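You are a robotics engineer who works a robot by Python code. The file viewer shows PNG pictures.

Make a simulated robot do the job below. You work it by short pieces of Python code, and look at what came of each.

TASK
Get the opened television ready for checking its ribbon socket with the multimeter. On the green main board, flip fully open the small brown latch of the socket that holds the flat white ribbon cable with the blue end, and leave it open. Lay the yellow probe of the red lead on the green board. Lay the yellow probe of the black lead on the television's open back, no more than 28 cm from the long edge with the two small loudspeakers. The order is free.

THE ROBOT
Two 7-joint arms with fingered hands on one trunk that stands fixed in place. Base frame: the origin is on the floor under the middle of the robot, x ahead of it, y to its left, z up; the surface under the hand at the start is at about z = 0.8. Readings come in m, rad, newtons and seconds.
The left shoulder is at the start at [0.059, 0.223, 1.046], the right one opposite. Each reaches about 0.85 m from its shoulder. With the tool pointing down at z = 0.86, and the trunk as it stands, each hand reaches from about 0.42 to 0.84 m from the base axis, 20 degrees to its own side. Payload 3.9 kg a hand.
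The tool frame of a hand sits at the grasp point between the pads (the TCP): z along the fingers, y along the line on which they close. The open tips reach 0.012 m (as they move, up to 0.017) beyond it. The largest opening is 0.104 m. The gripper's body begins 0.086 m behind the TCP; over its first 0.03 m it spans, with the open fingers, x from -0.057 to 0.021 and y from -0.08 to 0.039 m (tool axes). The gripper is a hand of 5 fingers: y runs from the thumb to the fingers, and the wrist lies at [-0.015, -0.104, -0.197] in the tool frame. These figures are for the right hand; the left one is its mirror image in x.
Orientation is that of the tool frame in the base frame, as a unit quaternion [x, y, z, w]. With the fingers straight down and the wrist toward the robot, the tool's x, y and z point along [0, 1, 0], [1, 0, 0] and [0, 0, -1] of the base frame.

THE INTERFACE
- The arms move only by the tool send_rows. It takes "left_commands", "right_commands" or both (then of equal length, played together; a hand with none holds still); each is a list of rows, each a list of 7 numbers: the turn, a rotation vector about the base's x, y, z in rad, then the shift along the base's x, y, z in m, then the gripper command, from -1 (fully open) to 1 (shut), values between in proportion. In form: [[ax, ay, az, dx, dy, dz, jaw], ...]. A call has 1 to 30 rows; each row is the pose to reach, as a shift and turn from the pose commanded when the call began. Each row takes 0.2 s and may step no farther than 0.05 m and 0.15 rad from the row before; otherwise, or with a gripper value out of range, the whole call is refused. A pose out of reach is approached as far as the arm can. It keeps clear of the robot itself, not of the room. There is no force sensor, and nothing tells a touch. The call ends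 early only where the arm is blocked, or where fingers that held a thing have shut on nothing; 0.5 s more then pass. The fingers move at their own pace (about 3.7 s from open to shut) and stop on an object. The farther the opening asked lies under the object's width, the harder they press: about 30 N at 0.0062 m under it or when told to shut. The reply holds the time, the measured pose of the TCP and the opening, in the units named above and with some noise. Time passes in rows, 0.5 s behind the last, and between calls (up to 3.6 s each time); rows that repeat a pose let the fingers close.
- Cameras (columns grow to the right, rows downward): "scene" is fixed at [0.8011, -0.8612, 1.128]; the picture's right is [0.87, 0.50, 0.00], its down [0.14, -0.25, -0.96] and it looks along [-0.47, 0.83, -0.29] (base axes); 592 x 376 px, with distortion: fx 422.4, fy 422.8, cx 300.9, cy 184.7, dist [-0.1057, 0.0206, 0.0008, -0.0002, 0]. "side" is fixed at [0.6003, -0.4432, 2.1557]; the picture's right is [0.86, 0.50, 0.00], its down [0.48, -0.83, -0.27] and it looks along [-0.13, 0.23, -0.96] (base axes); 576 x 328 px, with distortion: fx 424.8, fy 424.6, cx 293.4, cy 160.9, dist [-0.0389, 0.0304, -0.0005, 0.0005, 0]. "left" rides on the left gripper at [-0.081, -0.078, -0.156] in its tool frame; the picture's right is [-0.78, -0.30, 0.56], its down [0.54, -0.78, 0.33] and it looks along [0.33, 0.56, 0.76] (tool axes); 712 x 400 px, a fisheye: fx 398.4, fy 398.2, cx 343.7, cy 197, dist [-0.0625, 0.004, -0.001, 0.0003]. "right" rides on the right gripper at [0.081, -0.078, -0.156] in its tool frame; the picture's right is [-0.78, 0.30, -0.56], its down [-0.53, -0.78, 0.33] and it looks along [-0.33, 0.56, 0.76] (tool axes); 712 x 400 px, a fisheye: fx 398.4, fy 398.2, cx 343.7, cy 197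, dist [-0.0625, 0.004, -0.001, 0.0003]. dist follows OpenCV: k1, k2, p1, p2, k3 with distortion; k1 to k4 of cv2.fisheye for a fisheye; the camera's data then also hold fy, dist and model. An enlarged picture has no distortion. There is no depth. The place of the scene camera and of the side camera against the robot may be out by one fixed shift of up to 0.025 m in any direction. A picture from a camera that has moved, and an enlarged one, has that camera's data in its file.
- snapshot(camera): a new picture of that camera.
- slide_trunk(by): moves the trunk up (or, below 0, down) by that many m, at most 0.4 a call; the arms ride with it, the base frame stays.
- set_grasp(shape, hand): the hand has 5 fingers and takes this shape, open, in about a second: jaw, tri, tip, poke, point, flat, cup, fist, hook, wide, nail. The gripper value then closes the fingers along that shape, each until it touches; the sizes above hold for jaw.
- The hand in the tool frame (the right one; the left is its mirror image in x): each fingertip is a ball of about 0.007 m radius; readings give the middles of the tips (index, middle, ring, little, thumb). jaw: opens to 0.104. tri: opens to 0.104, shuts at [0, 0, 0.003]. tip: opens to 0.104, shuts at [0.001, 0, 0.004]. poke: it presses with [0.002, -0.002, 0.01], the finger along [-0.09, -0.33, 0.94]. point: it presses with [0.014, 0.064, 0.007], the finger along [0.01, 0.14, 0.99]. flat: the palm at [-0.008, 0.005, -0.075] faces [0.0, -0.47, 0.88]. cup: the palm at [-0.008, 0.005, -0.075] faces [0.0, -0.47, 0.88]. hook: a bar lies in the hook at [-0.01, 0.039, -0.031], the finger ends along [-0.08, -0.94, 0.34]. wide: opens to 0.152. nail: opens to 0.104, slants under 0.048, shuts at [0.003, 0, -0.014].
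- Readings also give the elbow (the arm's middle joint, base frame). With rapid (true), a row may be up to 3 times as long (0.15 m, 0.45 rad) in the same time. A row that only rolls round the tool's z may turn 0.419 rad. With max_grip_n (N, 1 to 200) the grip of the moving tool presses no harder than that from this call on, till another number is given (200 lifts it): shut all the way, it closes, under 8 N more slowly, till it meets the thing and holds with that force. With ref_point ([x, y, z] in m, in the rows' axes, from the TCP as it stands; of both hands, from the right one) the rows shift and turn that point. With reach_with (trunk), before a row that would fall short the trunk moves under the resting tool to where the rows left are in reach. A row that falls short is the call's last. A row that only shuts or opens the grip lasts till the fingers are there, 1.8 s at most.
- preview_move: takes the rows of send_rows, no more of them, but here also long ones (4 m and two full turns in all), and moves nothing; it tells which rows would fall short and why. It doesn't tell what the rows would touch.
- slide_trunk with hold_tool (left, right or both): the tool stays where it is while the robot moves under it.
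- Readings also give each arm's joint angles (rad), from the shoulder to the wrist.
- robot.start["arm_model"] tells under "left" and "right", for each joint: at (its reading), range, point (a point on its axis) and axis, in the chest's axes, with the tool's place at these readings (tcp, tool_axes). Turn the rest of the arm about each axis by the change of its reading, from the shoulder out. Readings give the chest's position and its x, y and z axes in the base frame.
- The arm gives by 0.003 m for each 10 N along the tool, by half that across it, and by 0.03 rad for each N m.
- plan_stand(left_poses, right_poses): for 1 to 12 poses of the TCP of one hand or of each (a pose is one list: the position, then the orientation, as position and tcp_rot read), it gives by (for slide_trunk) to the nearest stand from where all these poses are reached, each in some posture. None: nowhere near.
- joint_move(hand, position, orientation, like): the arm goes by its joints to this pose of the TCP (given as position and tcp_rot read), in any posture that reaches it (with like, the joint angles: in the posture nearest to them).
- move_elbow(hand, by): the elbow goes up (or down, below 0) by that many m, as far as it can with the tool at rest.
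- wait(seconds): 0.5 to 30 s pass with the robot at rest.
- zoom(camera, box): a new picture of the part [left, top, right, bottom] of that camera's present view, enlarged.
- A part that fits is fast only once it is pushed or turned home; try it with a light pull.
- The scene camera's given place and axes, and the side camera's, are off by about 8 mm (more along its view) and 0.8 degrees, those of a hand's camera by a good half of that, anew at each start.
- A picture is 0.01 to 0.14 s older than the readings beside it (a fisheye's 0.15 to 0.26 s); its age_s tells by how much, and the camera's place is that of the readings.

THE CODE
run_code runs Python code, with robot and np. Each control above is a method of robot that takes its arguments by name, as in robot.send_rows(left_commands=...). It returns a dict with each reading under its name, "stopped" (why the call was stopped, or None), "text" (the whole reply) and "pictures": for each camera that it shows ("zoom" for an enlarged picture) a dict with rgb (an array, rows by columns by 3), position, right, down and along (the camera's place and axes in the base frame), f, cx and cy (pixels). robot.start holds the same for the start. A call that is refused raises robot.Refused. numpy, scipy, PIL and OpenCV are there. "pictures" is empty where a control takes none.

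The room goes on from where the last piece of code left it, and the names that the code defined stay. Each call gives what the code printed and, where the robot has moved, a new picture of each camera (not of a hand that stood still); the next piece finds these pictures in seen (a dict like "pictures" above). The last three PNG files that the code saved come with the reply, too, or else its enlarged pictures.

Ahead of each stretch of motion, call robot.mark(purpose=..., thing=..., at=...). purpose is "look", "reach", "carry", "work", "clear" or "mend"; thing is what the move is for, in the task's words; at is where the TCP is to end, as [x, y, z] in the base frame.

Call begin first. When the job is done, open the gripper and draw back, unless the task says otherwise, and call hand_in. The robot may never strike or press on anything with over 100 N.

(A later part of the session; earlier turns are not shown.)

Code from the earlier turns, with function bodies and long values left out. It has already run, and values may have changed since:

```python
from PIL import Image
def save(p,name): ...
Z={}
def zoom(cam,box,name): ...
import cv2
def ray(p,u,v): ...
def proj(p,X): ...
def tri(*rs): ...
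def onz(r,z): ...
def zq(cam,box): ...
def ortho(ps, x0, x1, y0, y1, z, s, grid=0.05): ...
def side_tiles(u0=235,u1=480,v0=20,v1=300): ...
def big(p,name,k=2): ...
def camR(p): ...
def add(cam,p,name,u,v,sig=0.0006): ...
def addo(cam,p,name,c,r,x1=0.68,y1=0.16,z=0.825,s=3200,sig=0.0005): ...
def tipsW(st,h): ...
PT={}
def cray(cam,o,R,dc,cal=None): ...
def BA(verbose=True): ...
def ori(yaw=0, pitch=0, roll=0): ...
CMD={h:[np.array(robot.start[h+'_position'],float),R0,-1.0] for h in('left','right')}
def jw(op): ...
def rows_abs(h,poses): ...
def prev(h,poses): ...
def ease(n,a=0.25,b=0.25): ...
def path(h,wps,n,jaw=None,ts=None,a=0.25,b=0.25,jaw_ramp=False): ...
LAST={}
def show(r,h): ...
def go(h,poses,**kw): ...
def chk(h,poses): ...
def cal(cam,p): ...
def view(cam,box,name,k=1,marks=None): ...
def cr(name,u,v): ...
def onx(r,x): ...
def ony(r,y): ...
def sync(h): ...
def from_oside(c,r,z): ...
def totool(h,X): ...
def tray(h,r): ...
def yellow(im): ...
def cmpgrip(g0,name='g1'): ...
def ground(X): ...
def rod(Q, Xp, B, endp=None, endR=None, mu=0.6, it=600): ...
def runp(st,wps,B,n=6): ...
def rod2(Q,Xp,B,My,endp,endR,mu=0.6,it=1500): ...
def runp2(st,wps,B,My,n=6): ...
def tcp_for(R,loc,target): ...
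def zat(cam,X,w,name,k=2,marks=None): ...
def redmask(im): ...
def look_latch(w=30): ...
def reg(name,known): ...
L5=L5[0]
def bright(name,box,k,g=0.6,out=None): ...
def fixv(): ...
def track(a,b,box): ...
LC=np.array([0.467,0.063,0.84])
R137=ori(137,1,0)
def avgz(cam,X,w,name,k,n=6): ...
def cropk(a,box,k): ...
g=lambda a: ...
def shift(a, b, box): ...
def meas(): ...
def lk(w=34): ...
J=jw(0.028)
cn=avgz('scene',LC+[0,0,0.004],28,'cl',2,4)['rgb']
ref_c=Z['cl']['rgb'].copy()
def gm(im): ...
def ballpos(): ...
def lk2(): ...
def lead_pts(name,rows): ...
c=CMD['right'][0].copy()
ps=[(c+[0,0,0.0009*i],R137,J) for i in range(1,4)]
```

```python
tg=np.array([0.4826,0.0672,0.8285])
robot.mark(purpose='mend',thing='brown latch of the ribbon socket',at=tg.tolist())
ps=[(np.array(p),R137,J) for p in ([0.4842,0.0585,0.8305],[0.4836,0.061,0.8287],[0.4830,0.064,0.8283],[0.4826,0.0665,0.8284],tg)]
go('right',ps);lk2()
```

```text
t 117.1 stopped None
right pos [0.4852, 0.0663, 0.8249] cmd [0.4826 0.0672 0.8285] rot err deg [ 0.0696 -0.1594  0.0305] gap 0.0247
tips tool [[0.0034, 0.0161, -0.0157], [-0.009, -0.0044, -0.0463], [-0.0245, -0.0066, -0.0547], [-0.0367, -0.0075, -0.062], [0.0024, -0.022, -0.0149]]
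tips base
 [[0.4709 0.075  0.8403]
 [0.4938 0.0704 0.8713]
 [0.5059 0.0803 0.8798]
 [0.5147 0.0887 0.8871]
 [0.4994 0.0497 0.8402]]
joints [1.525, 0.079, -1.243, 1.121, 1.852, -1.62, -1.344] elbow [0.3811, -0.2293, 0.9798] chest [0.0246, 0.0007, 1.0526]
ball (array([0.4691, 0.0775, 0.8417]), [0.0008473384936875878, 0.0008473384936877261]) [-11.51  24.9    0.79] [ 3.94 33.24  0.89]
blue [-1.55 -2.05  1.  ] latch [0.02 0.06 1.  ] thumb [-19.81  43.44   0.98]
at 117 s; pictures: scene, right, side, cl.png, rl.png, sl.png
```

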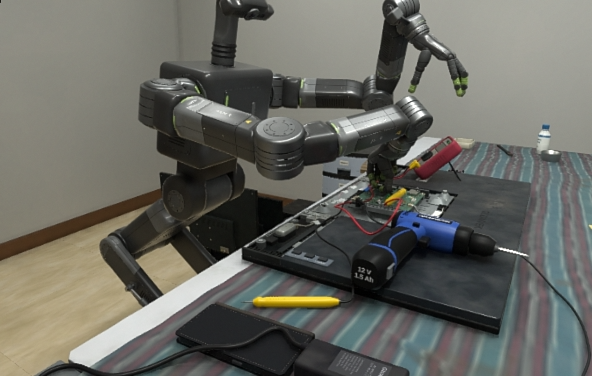

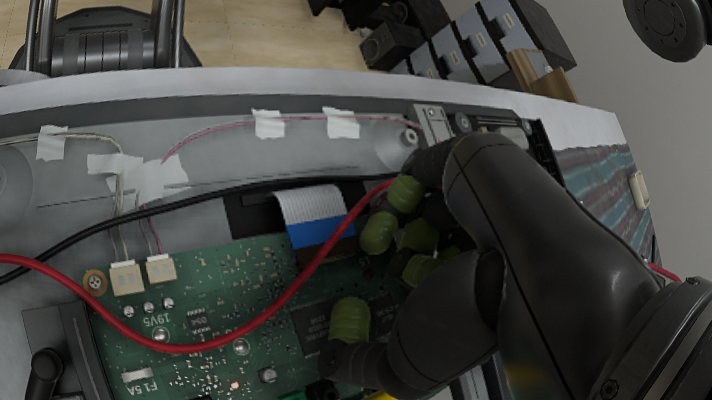

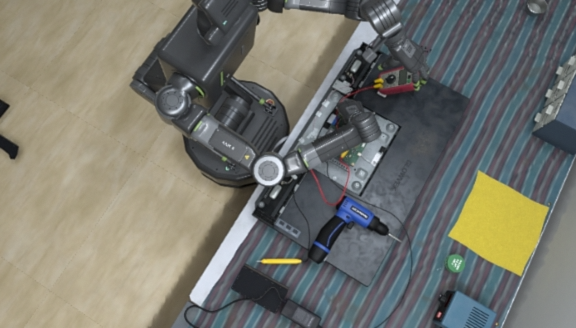

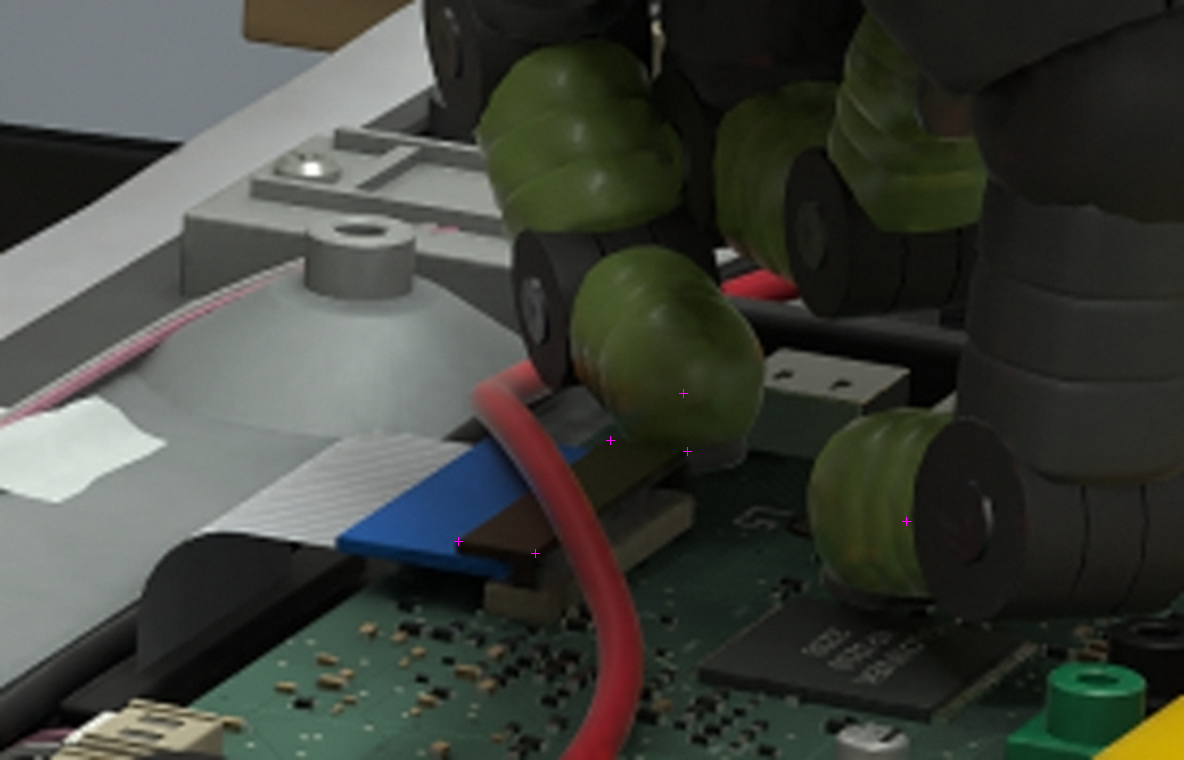

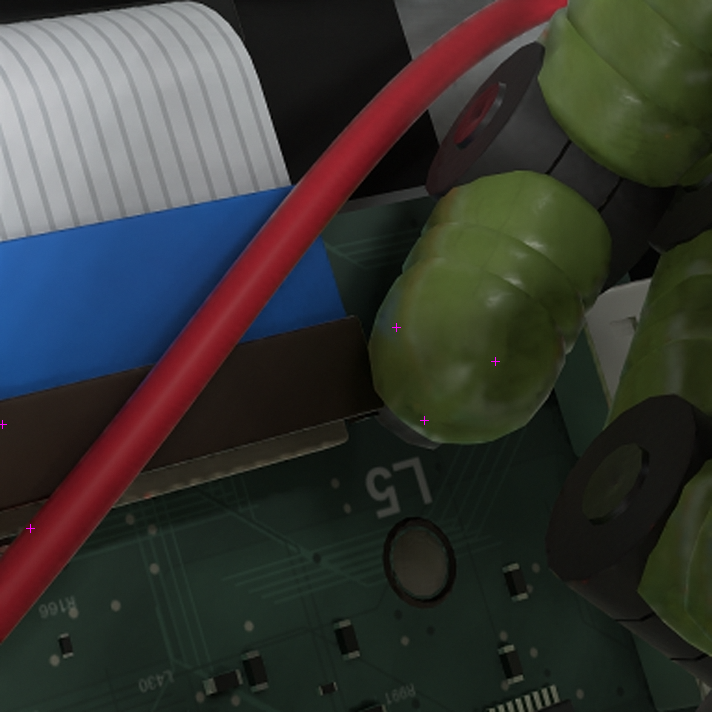

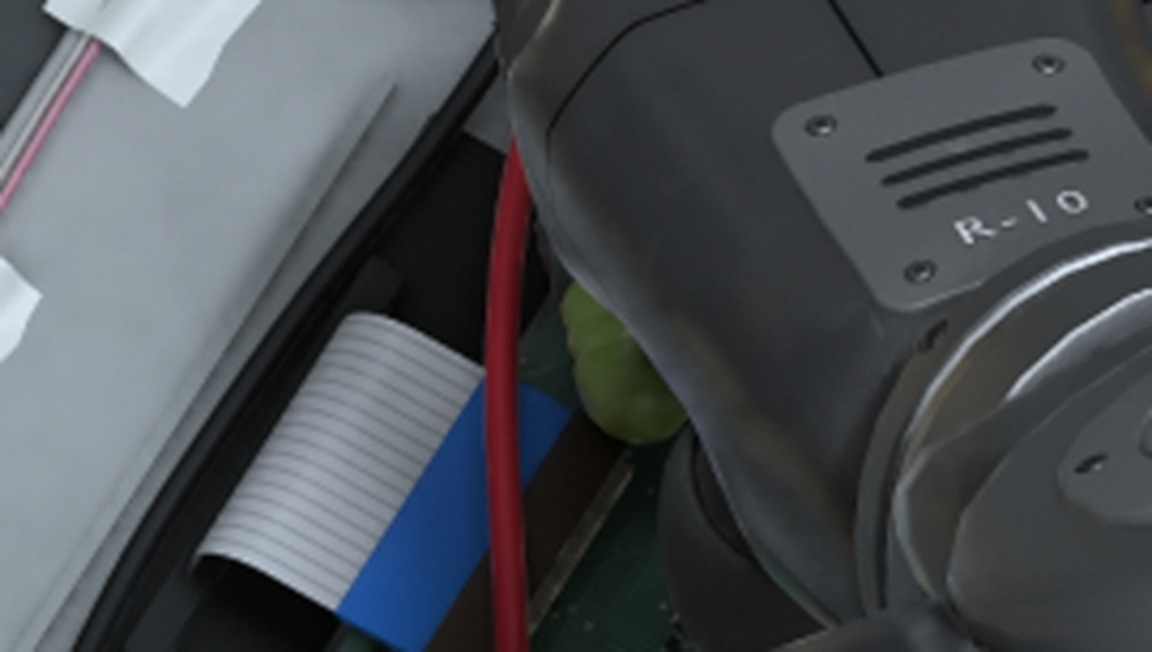

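```python
for yaw,pit in ((180,0),(180,-8),(180,8),(170,0),(160,0)):
    R=ori(yaw,pit,0);tip=np.array([0,0.033,0.004])
    p=np.array([0.468,0.064,0.845])-R.apply(tip)
    print(yaw,pit,p,'thumb',p+R.apply([0,-0.033,0.004]))
    prev('right',[(CMD['right'][0]+[0,0.006,0.03],R137,J),(p+[0,0,0.015],R,J),(p,R,J)])
print(robot.start['arm_model']['right'])
```

```text
180 0 [0.501 0.064 0.849] thumb [0.534 0.064 0.845]
every row is in reach
right fingertips at the last pose, as now bent (base frame): [[0.486, 0.061, 0.864], [0.506, 0.073, 0.895], [0.509, 0.089, 0.903], [0.51, 0.101, 0.91], [0.524, 0.062, 0.863]]
180 -8 [0.5012 0.064  0.8444] thumb [0.5334 0.064  0.8358]
right hand would fall short: row 2, 3 (row 2: joint 6 at its end (1 is at the shoulder); short by 0.005 m and 0.175 rad; no clear posture reaches the last pose from here; it does with the tool turned by [0.0, -0.524, 0.0] rad about the base axes; with reach_with the robot looks for a place from which the rows are in reach)
right fingertips at the last pose, as now bent (base frame): [[0.489, 0.061, 0.862], [0.513, 0.073, 0.89], [0.517, 0.089, 0.897], [0.519, 0.101, 0.904], [0.526, 0.062, 0.855]]
180 8 [0.5001 0.064  0.8536] thumb [0.5334 0.064  0.8542]
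every row is in reach
right fingertips at the last pose, as now bent (base frame): [[0.483, 0.061, 0.866], [0.499, 0.073, 0.9], [0.501, 0.089, 0.908], [0.501, 0.101, 0.915], [0.521, 0.062, 0.871]]
170 0 [0.5005 0.0583 0.849 ] thumb [0.533  0.0525 0.845 ]
every row is in reach
right fingertips at the last pose, as now bent (base frame): [[0.486, 0.058, 0.864], [0.507, 0.066, 0.895], [0.513, 0.081, 0.903], [0.516, 0.093, 0.91], [0.523, 0.052, 0.863]]
160 0 [0.499  0.0527 0.849 ] thumb [0.53   0.0414 0.845 ]
every row is in reach
right fingertips at the last pose, as now bent (base frame): [[0.484, 0.055, 0.864], [0.507, 0.059, 0.895], [0.515, 0.073, 0.903], [0.52, 0.084, 0.91], [0.52, 0.043, 0.863]]
{'at': [2.01708, 0.99746, -1.11509, 1.62316, 1.37654, -1.71548, 0.56601], 'range': [[-1.15192, 2.96706], [-0.40143, 2.56563], [-2.56563, 2.56563], [0.03491, 2.51327], [-2.86234, 2.86234], [-2.00713, 2.00713], [-3.00197, 3.00197]], 'point': [[0.0374, -0.1526, 0.0004], [0.0374, -0.2222, 0.0005], [0.0854, -0.3047, 0.0237], [0.2072, -0.4876, 0.0923], [0.2622, -0.4525, 0.1665], [0.3574, -0.3433, 0.3125], [0.3977, -0.3433, 0.2751]], 'axis': [[-0.0001, -1.0, 0.0008], [0.4338, -0.0008, -0.901], [0.4887, -0.8399, 0.236], [-0.7227, -0.2381, 0.6488], [0.4625, 0.5309, 0.7101], [0.3644, -0.8439, 0.3937], [0.7331, -0.0007, -0.6801]], 'slides': [False, False, False, False, False, False, False], 'tcp': [0.4949, -0.3285, 0.1367], 'tool_axes': [[0.0004, 1.0, -0.0007], [0.9844, -0.0003, 0.1762], [0.1762, -0.0007, -0.9844]]}
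at 117 s; pictures: scene, side
```

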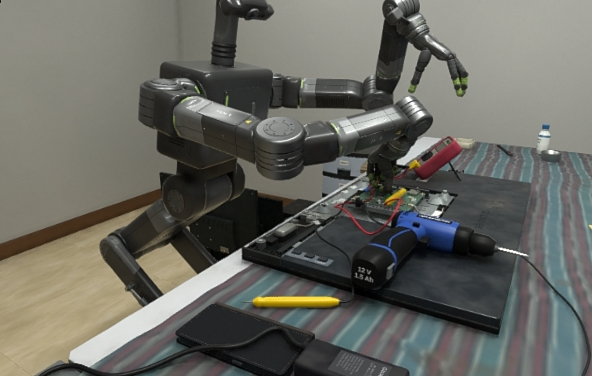

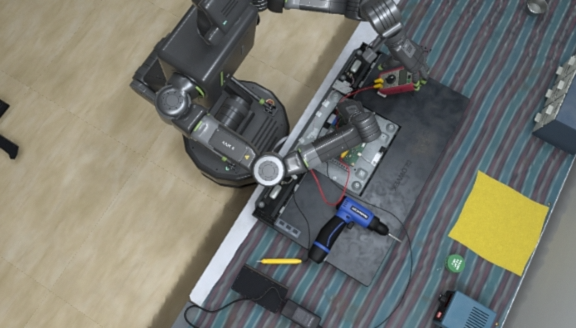

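```python
c=CMD['right'][0].copy()
robot.mark(purpose='mend',thing='brown latch of the ribbon socket',at=[0.489,0.0675,0.848])
J2=jw(0.031)
ps=[(c+[-0.0005,0.002,-0.0005],R137,J2),(c+[-0.001,0.0045,0.0],R137,J2),(c+[-0.001,0.006,0.002],R137,J2)]
go('right',ps);meas()
```

```text
t 118.3 stopped None
right pos [0.4831, 0.0715, 0.8302] cmd [0.4816 0.0732 0.8305] rot err deg [ 0.1295 -0.0095 -0.0751] gap 0.0307
tips tool [[0.002, 0.0222, -0.0142], [-0.009, -0.0044, -0.0463], [-0.0245, -0.0066, -0.0547], [-0.0367, -0.0075, -0.062], [0.0017, -0.023, -0.0145]]
tips base
 [[0.4653 0.0853 0.844 ]
 [0.4919 0.0755 0.8766]
 [0.5039 0.0854 0.885 ]
 [0.5128 0.0938 0.8924]
 [0.4985 0.0547 0.8451]]
joints [1.534, 0.061, -1.237, 1.107, 1.854, -1.621, -1.339] elbow [0.3788, -0.2238, 0.981] chest [0.0242, 0.0009, 1.0527]
blue [0.33 0.6  1.  ] ball [ 39.3  -51.53   0.65] thumb [ 43.33 -15.29   0.9 ] latch [-0.29  0.8   0.99]
at 118 s; pictures: scene, right, side, cl.png, rl.png
```

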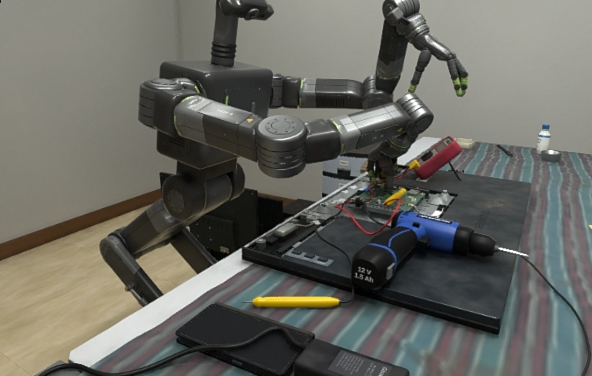

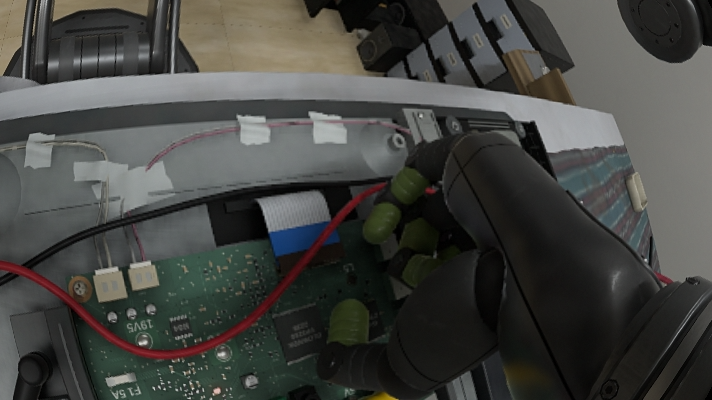

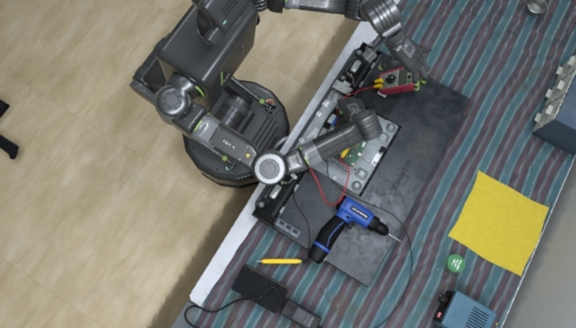

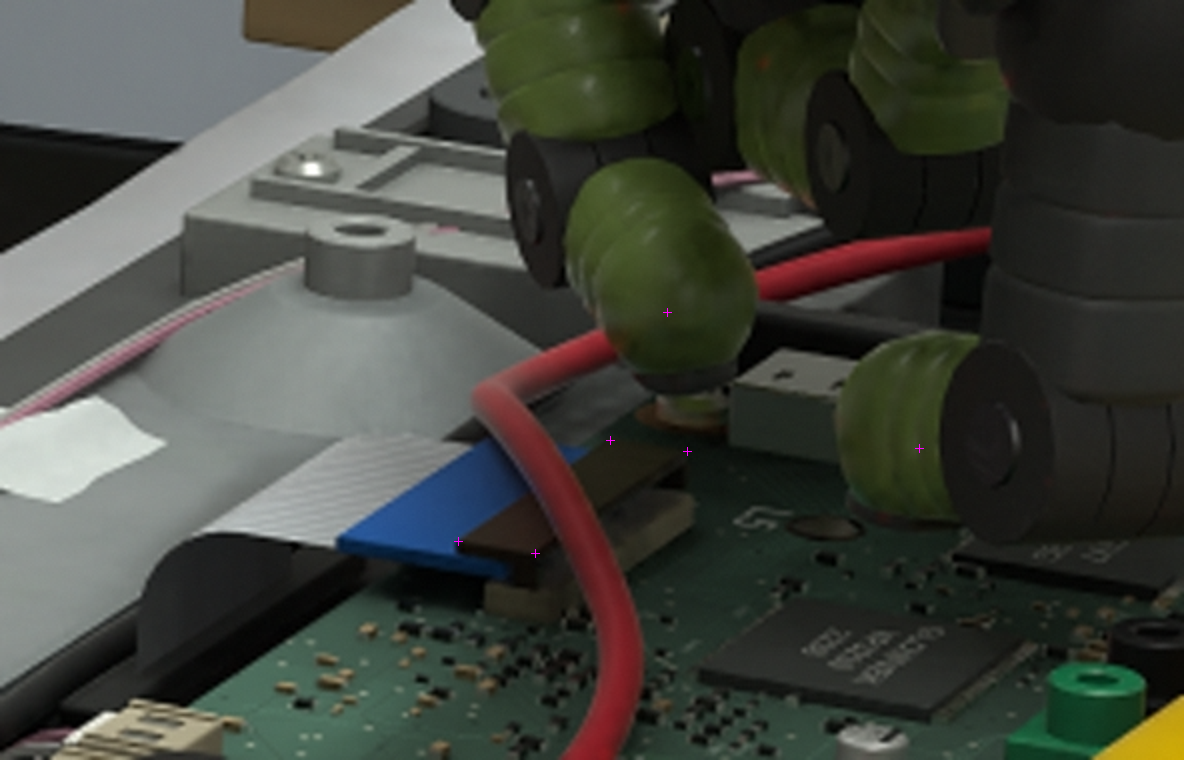

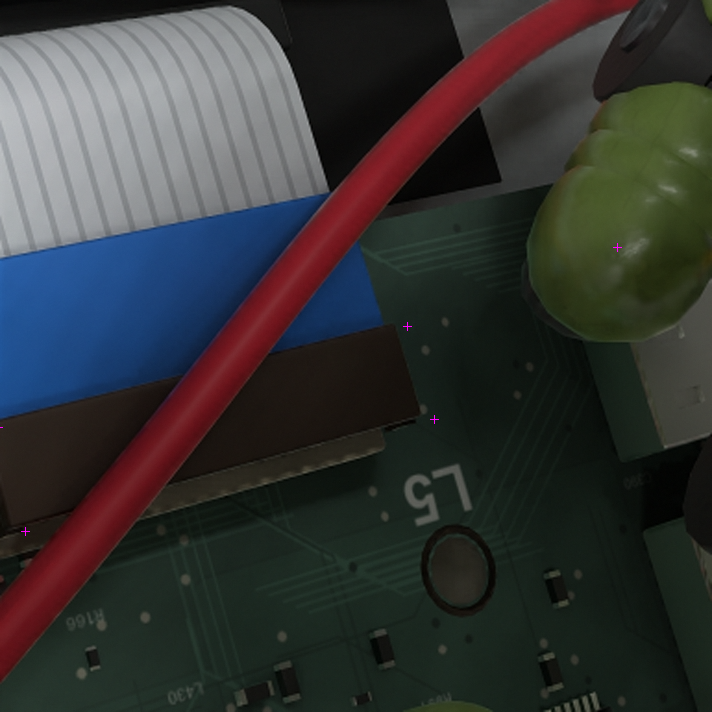

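```python
c=CMD['right'][0].copy()
ps=path('right',[(c+[0,0,0.02],ori(141,1,0)),(np.array([0.484,0.069,0.873]),ori(162,1,0))],7)
chk('right',ps);go('right',ps)
r=robot.set_grasp(shape='tip',hand='right');LAST.update(r);CMD['right'][2]=-1
R179=ori(178.8,1,0);J=jw(0.034)
ps=path('right',[(np.array([0.488,0.068,0.869]),ori(174,1,0)),(np.array([0.4895,0.0675,0.856]),R179)],11,jaw=J,ts=[0,0.6,1])
chk('right',ps);prev('right',ps)
go('right',ps)
look_latch(28);zat('side',np.array([0.462,0.078,0.838]),30,'sl',2);
```

```text
max step 0.014642716491072943 0.08311093989087717
t 120.1 stopped None
right pos [0.4852, 0.0688, 0.8736] cmd [0.484 0.069 0.873] rot err deg [ 0.1828  0.1502 -0.0706] gap 0.0307
tips tool [[0.002, 0.0222, -0.0142], [-0.009, -0.0044, -0.0463], [-0.0245, -0.0066, -0.0547], [-0.0367, -0.0075, -0.062], [0.0017, -0.023, -0.0145]]
tips base
 [[0.4633 0.0738 0.8875]
 [0.4915 0.0761 0.92  ]
 [0.4983 0.0902 0.9284]
 [0.5028 0.1015 0.9358]
 [0.5063 0.0601 0.8884]]
joints [1.723, -0.082, -1.407, 0.84, 2.061, -1.855, -1.789] elbow [0.3837, -0.1784, 1.0433] chest [0.024, 0.0012, 1.0536]
max step 0.004237676458187168 0.042311012169559556
every row is in reach
right fingertips at the last pose, as now bent (base frame): [[0.436, 0.068, 0.85], [0.494, 0.076, 0.902], [0.497, 0.092, 0.91], [0.498, 0.104, 0.917], [0.55, 0.065, 0.854]]
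t 124.0 stopped None
right pos [0.4937, 0.0673, 0.8564] cmd [0.4895 0.0675 0.856 ] rot err deg [-0.0686  0.1093 -0.0972] gap 0.0359
tips tool [[0.0008, 0.0241, 0.0038], [-0.009, -0.0044, -0.0463], [-0.0245, -0.0066, -0.0547], [-0.036, -0.0083, -0.0618], [0.0, -0.0246, 0.0034]]
tips base
 [[0.4697 0.067  0.8522]
 [0.4976 0.0763 0.9028]
 [0.5    0.0917 0.9112]
 [0.5019 0.1032 0.9183]
 [0.5183 0.0667 0.8534]]
joints [1.761, -0.211, -1.555, 0.637, 2.082, -1.976, -2.159] elbow [0.3742, -0.137, 1.0512] chest [0.024, 0.0012, 1.0513]
at 124 s; pictures: scene, right, side, cl.png, rl.png, sl.png
```

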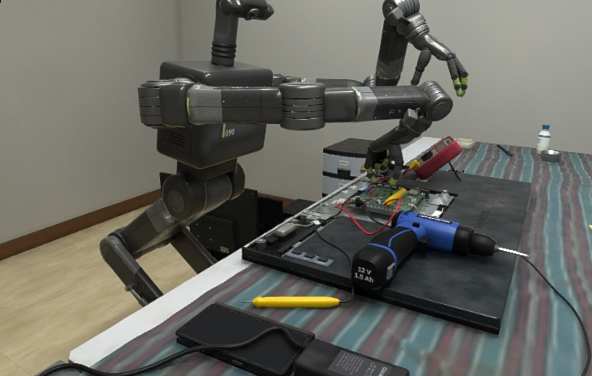

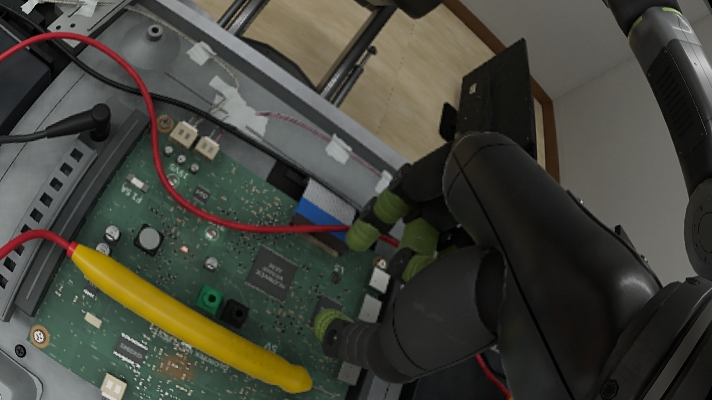

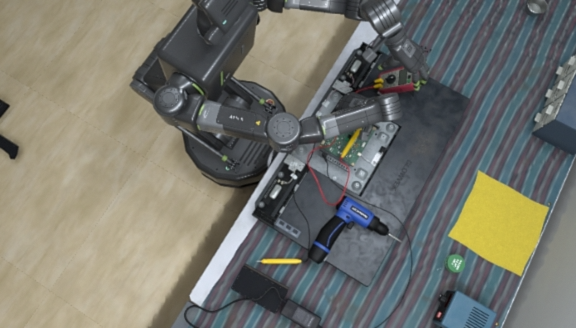

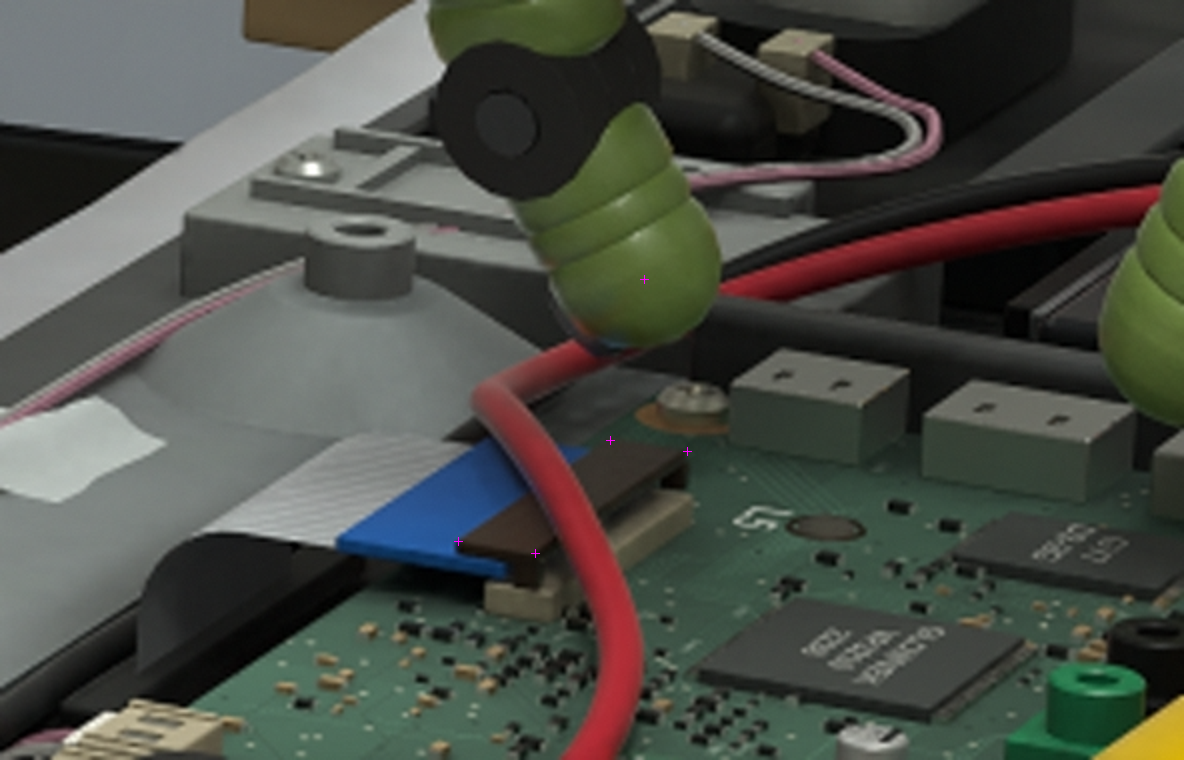

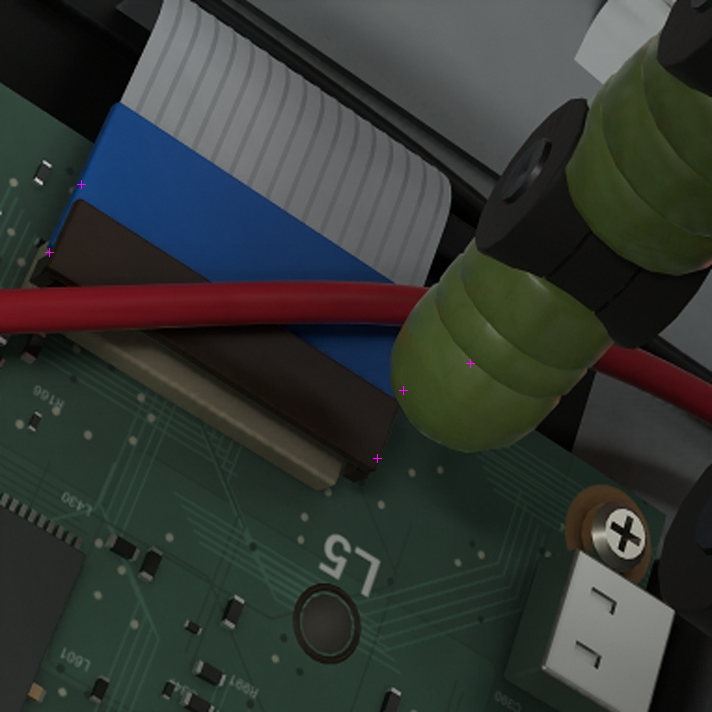

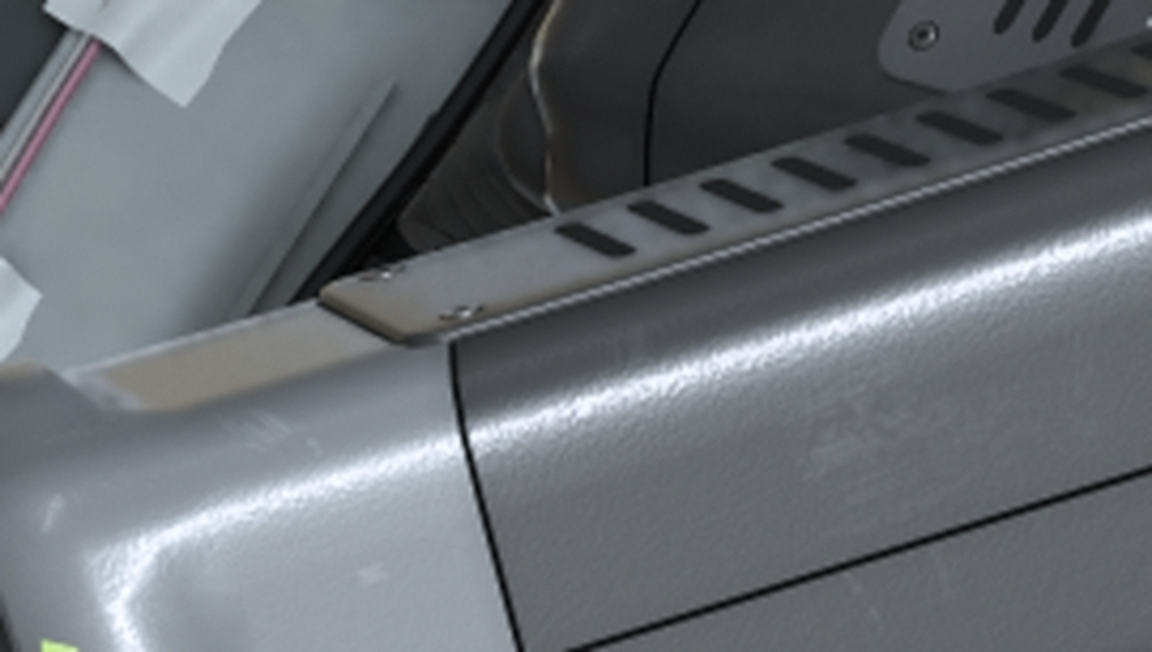

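```python
avgz('scene',LC+[0,0,0.004],28,'cl',2,5);bright('cl',[420,30,760,500],3,g=0.45)
rr=reg('rl',[(PT['latchNR'],79,199),(PT['latchFL'],374,470),(L5,327,623)])
print('ball',tri(rr(468,373),cr('cl',640,268)),'disc',tri(rr(530,169),cr('cl',506,124)))
ref_c2=Z['cl']['rgb'].copy()
```

```text
shift [-0.0008 -0.0004  0.001 ]
ball (array([0.4695, 0.0667, 0.8532]), [0.00018956937741368684, 0.00018956937741359633]) disc (array([0.4593, 0.0593, 0.8664]), [0.0001941705994998486, 0.00019417059950002717])
at 124 s; pictures: cl.png, cl_b.png
```

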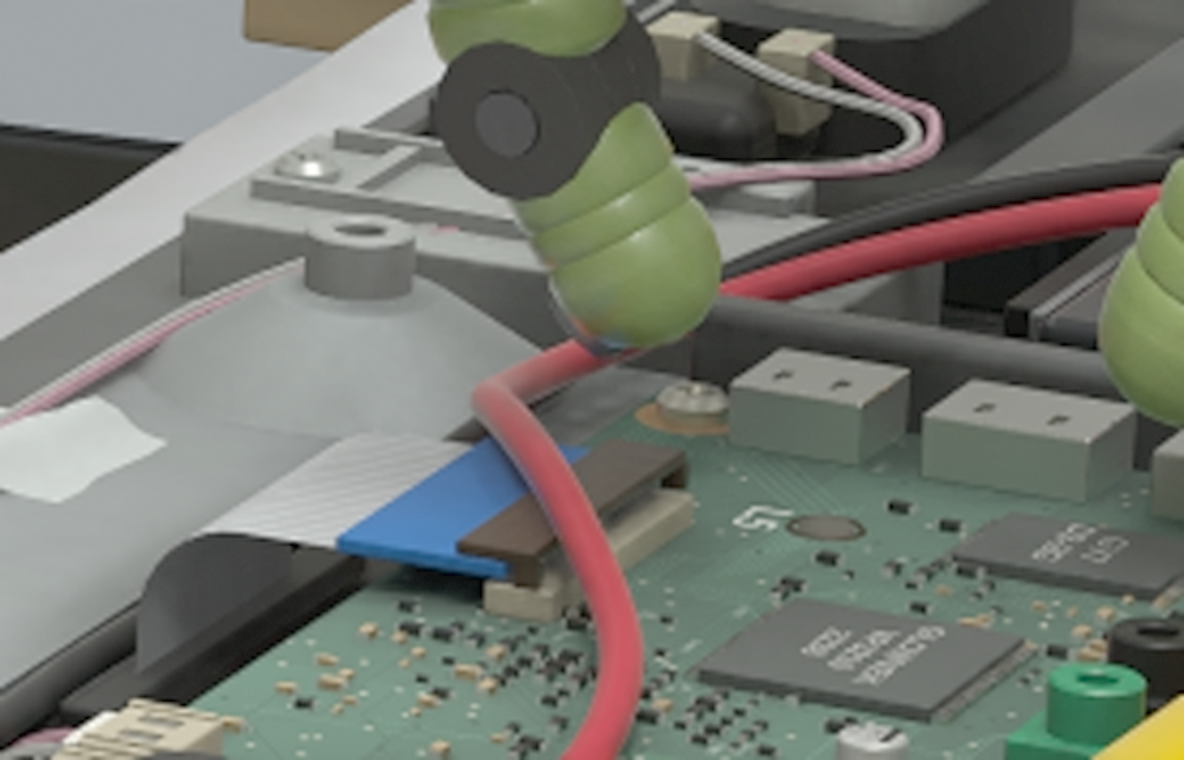

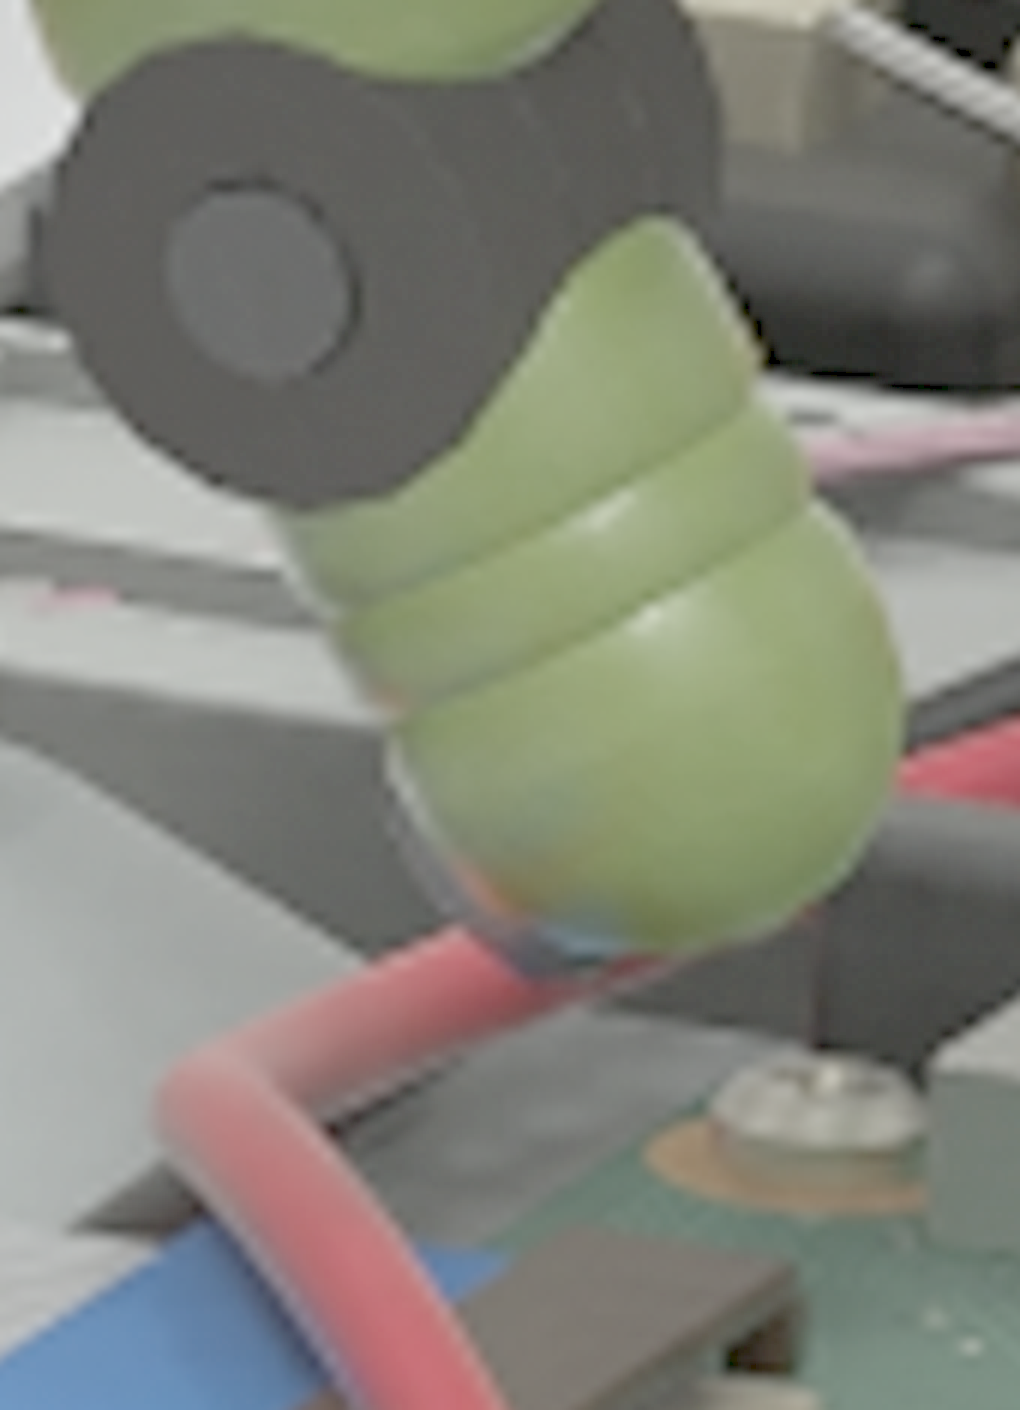

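```python
c=CMD['right'][0].copy()
tg=c+[-0.003,0.0005,-0.0088]
robot.mark(purpose='reach',thing='brown latch of the ribbon socket',at=tg.tolist())
def shift2(a,b,box,m=150):
    f=lambda im:cv2.GaussianBlur(im.astype(np.float32),(0,0),1.5)
    A=f(a)[box[1]:box[3],box[0]:box[2]];B=f(b)
    r=cv2.matchTemplate(B,A,cv2.TM_CCOEFF_NORMED);j,i=np.unravel_index(r.argmax(),r.shape)
    return np.array([i-box[0],j-box[1],round(r.max(),2)])
def lk3():
    look_latch(28);b=Z['cl']['rgb']
    d=shift2(ref_c2,b,(560,200,700,320));dd=shift2(ref_c2,b,(450,70,570,180))
    o,v=cr('cl',640+d[0],268+d[1]);t=tipsW(LAST,'right')[0];y=t[1]-0.0003
    print('ball',o+v*(y-o[1])/v[1],d,'disc',dd,'blue',shift(ref_c,b,(320,515,400,570)),'latch',shift(ref_c,b,(470,505,535,550)))
go('right',path('right',[(c+[-0.0025,0.0004,-0.003],R179),(tg,R179)],5));lk3()
```

```text
t 125.3 stopped None
right pos [0.4873, 0.0669, 0.8489] cmd [0.4865 0.068  0.8472] rot err deg [-0.0686  0.1093 -0.0972] gap 0.0359
tips tool [[0.0008, 0.0241, 0.0038], [-0.009, -0.0044, -0.0463], [-0.0245, -0.0066, -0.0547], [-0.036, -0.0083, -0.0618], [0.0, -0.0246, 0.0034]]
tips base
 [[0.4633 0.0666 0.8447]
 [0.4912 0.0759 0.8953]
 [0.4936 0.0913 0.9037]
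 [0.4955 0.1028 0.9108]
 [0.5119 0.0663 0.8459]]
joints [1.742, -0.194, -1.555, 0.681, 2.073, -1.953, -2.14] elbow [0.3766, -0.1375, 1.0469] chest [0.024, 0.0011, 1.0513]
ball [0.4654 0.0663 0.8441] [-51.    98.     0.97] disc [-51.   100.     0.83] blue [-0.65  0.84  0.99] latch [-3.    2.18  0.99]
at 125 s; pictures: scene, right, side, cl.png, rl.png
```

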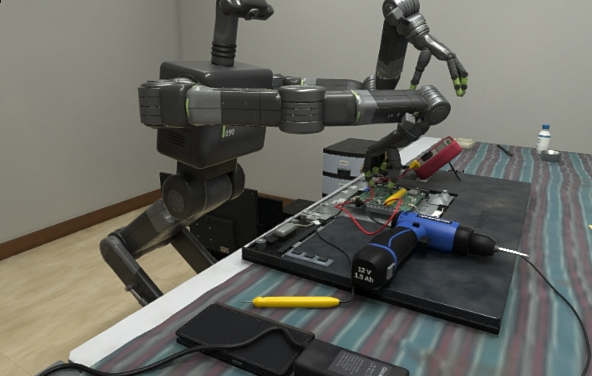

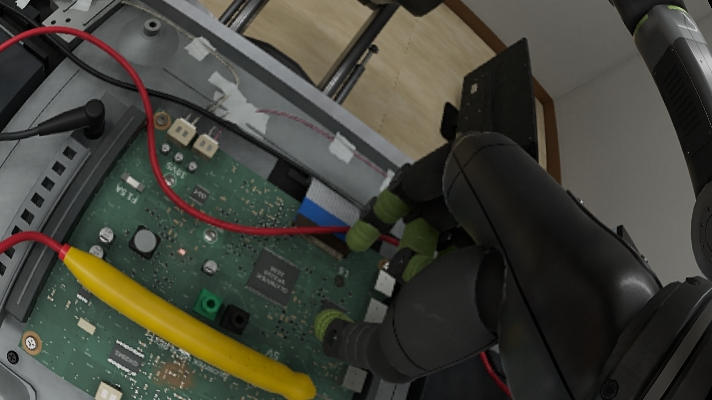

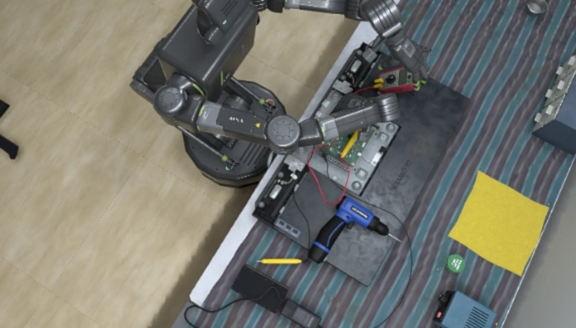

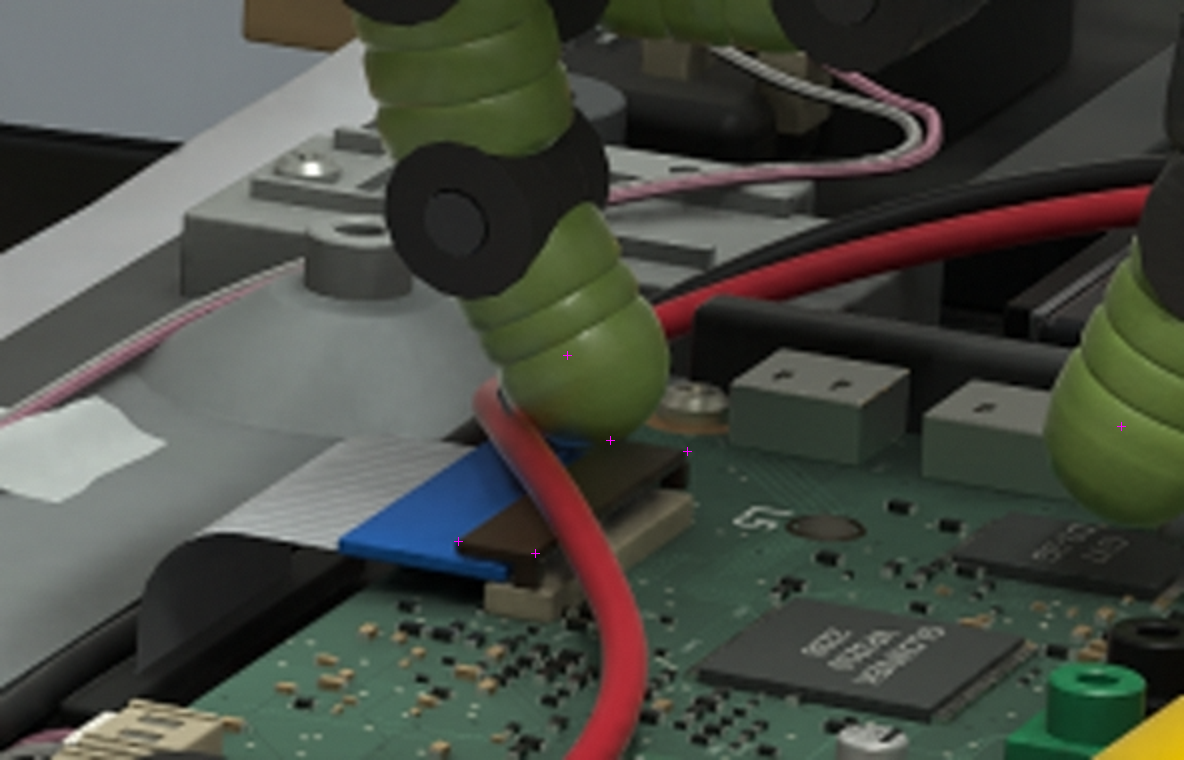

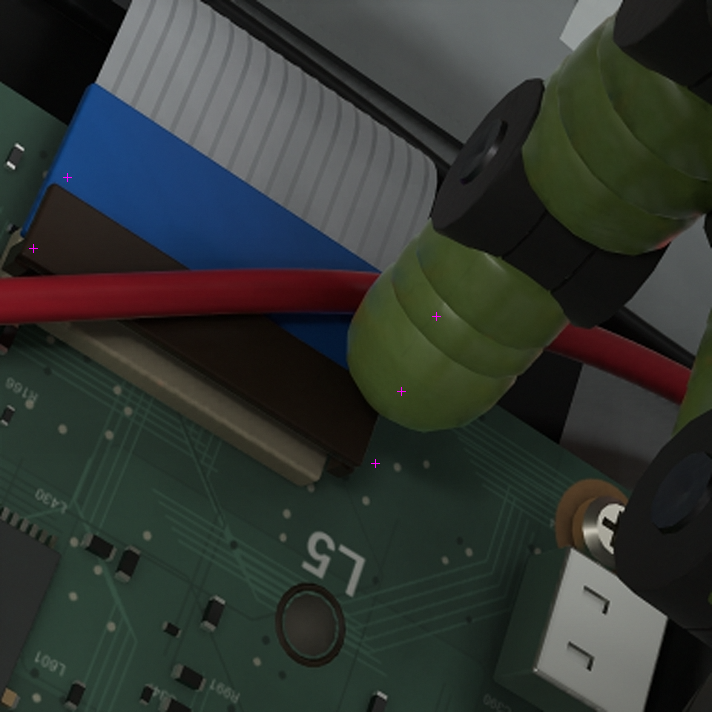

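```python
now=avgz('scene',LC+[0,0,0.004],28,'cl',2,5)['rgb']
rr=reg('rl',[(PT['latchNR'],54,184),(PT['latchFL'],357,465),(L5,310,624)])
print('ball',tri(rr(424,353),cr('cl',589,366)))
Image.fromarray(np.clip(128+3*(g(now.astype(float))-g(cn.astype(float))),0,255).astype(np.uint8)).save('cmp1.png')
Image.fromarray(np.vstack([cropk(g(now.astype(float)),(320,380,740,630),3),cropk(g(cn.astype(float)),(320,380,740,630),3)])).save('cmp2.png')
```

```text
shift [-0.      0.0003  0.0022]
ball (array([0.4646, 0.0689, 0.8433]), [9.046046661106478e-05, 9.046046661111628e-05])
at 125 s; pictures: cl.png, cmp1.png, cmp2.png
```

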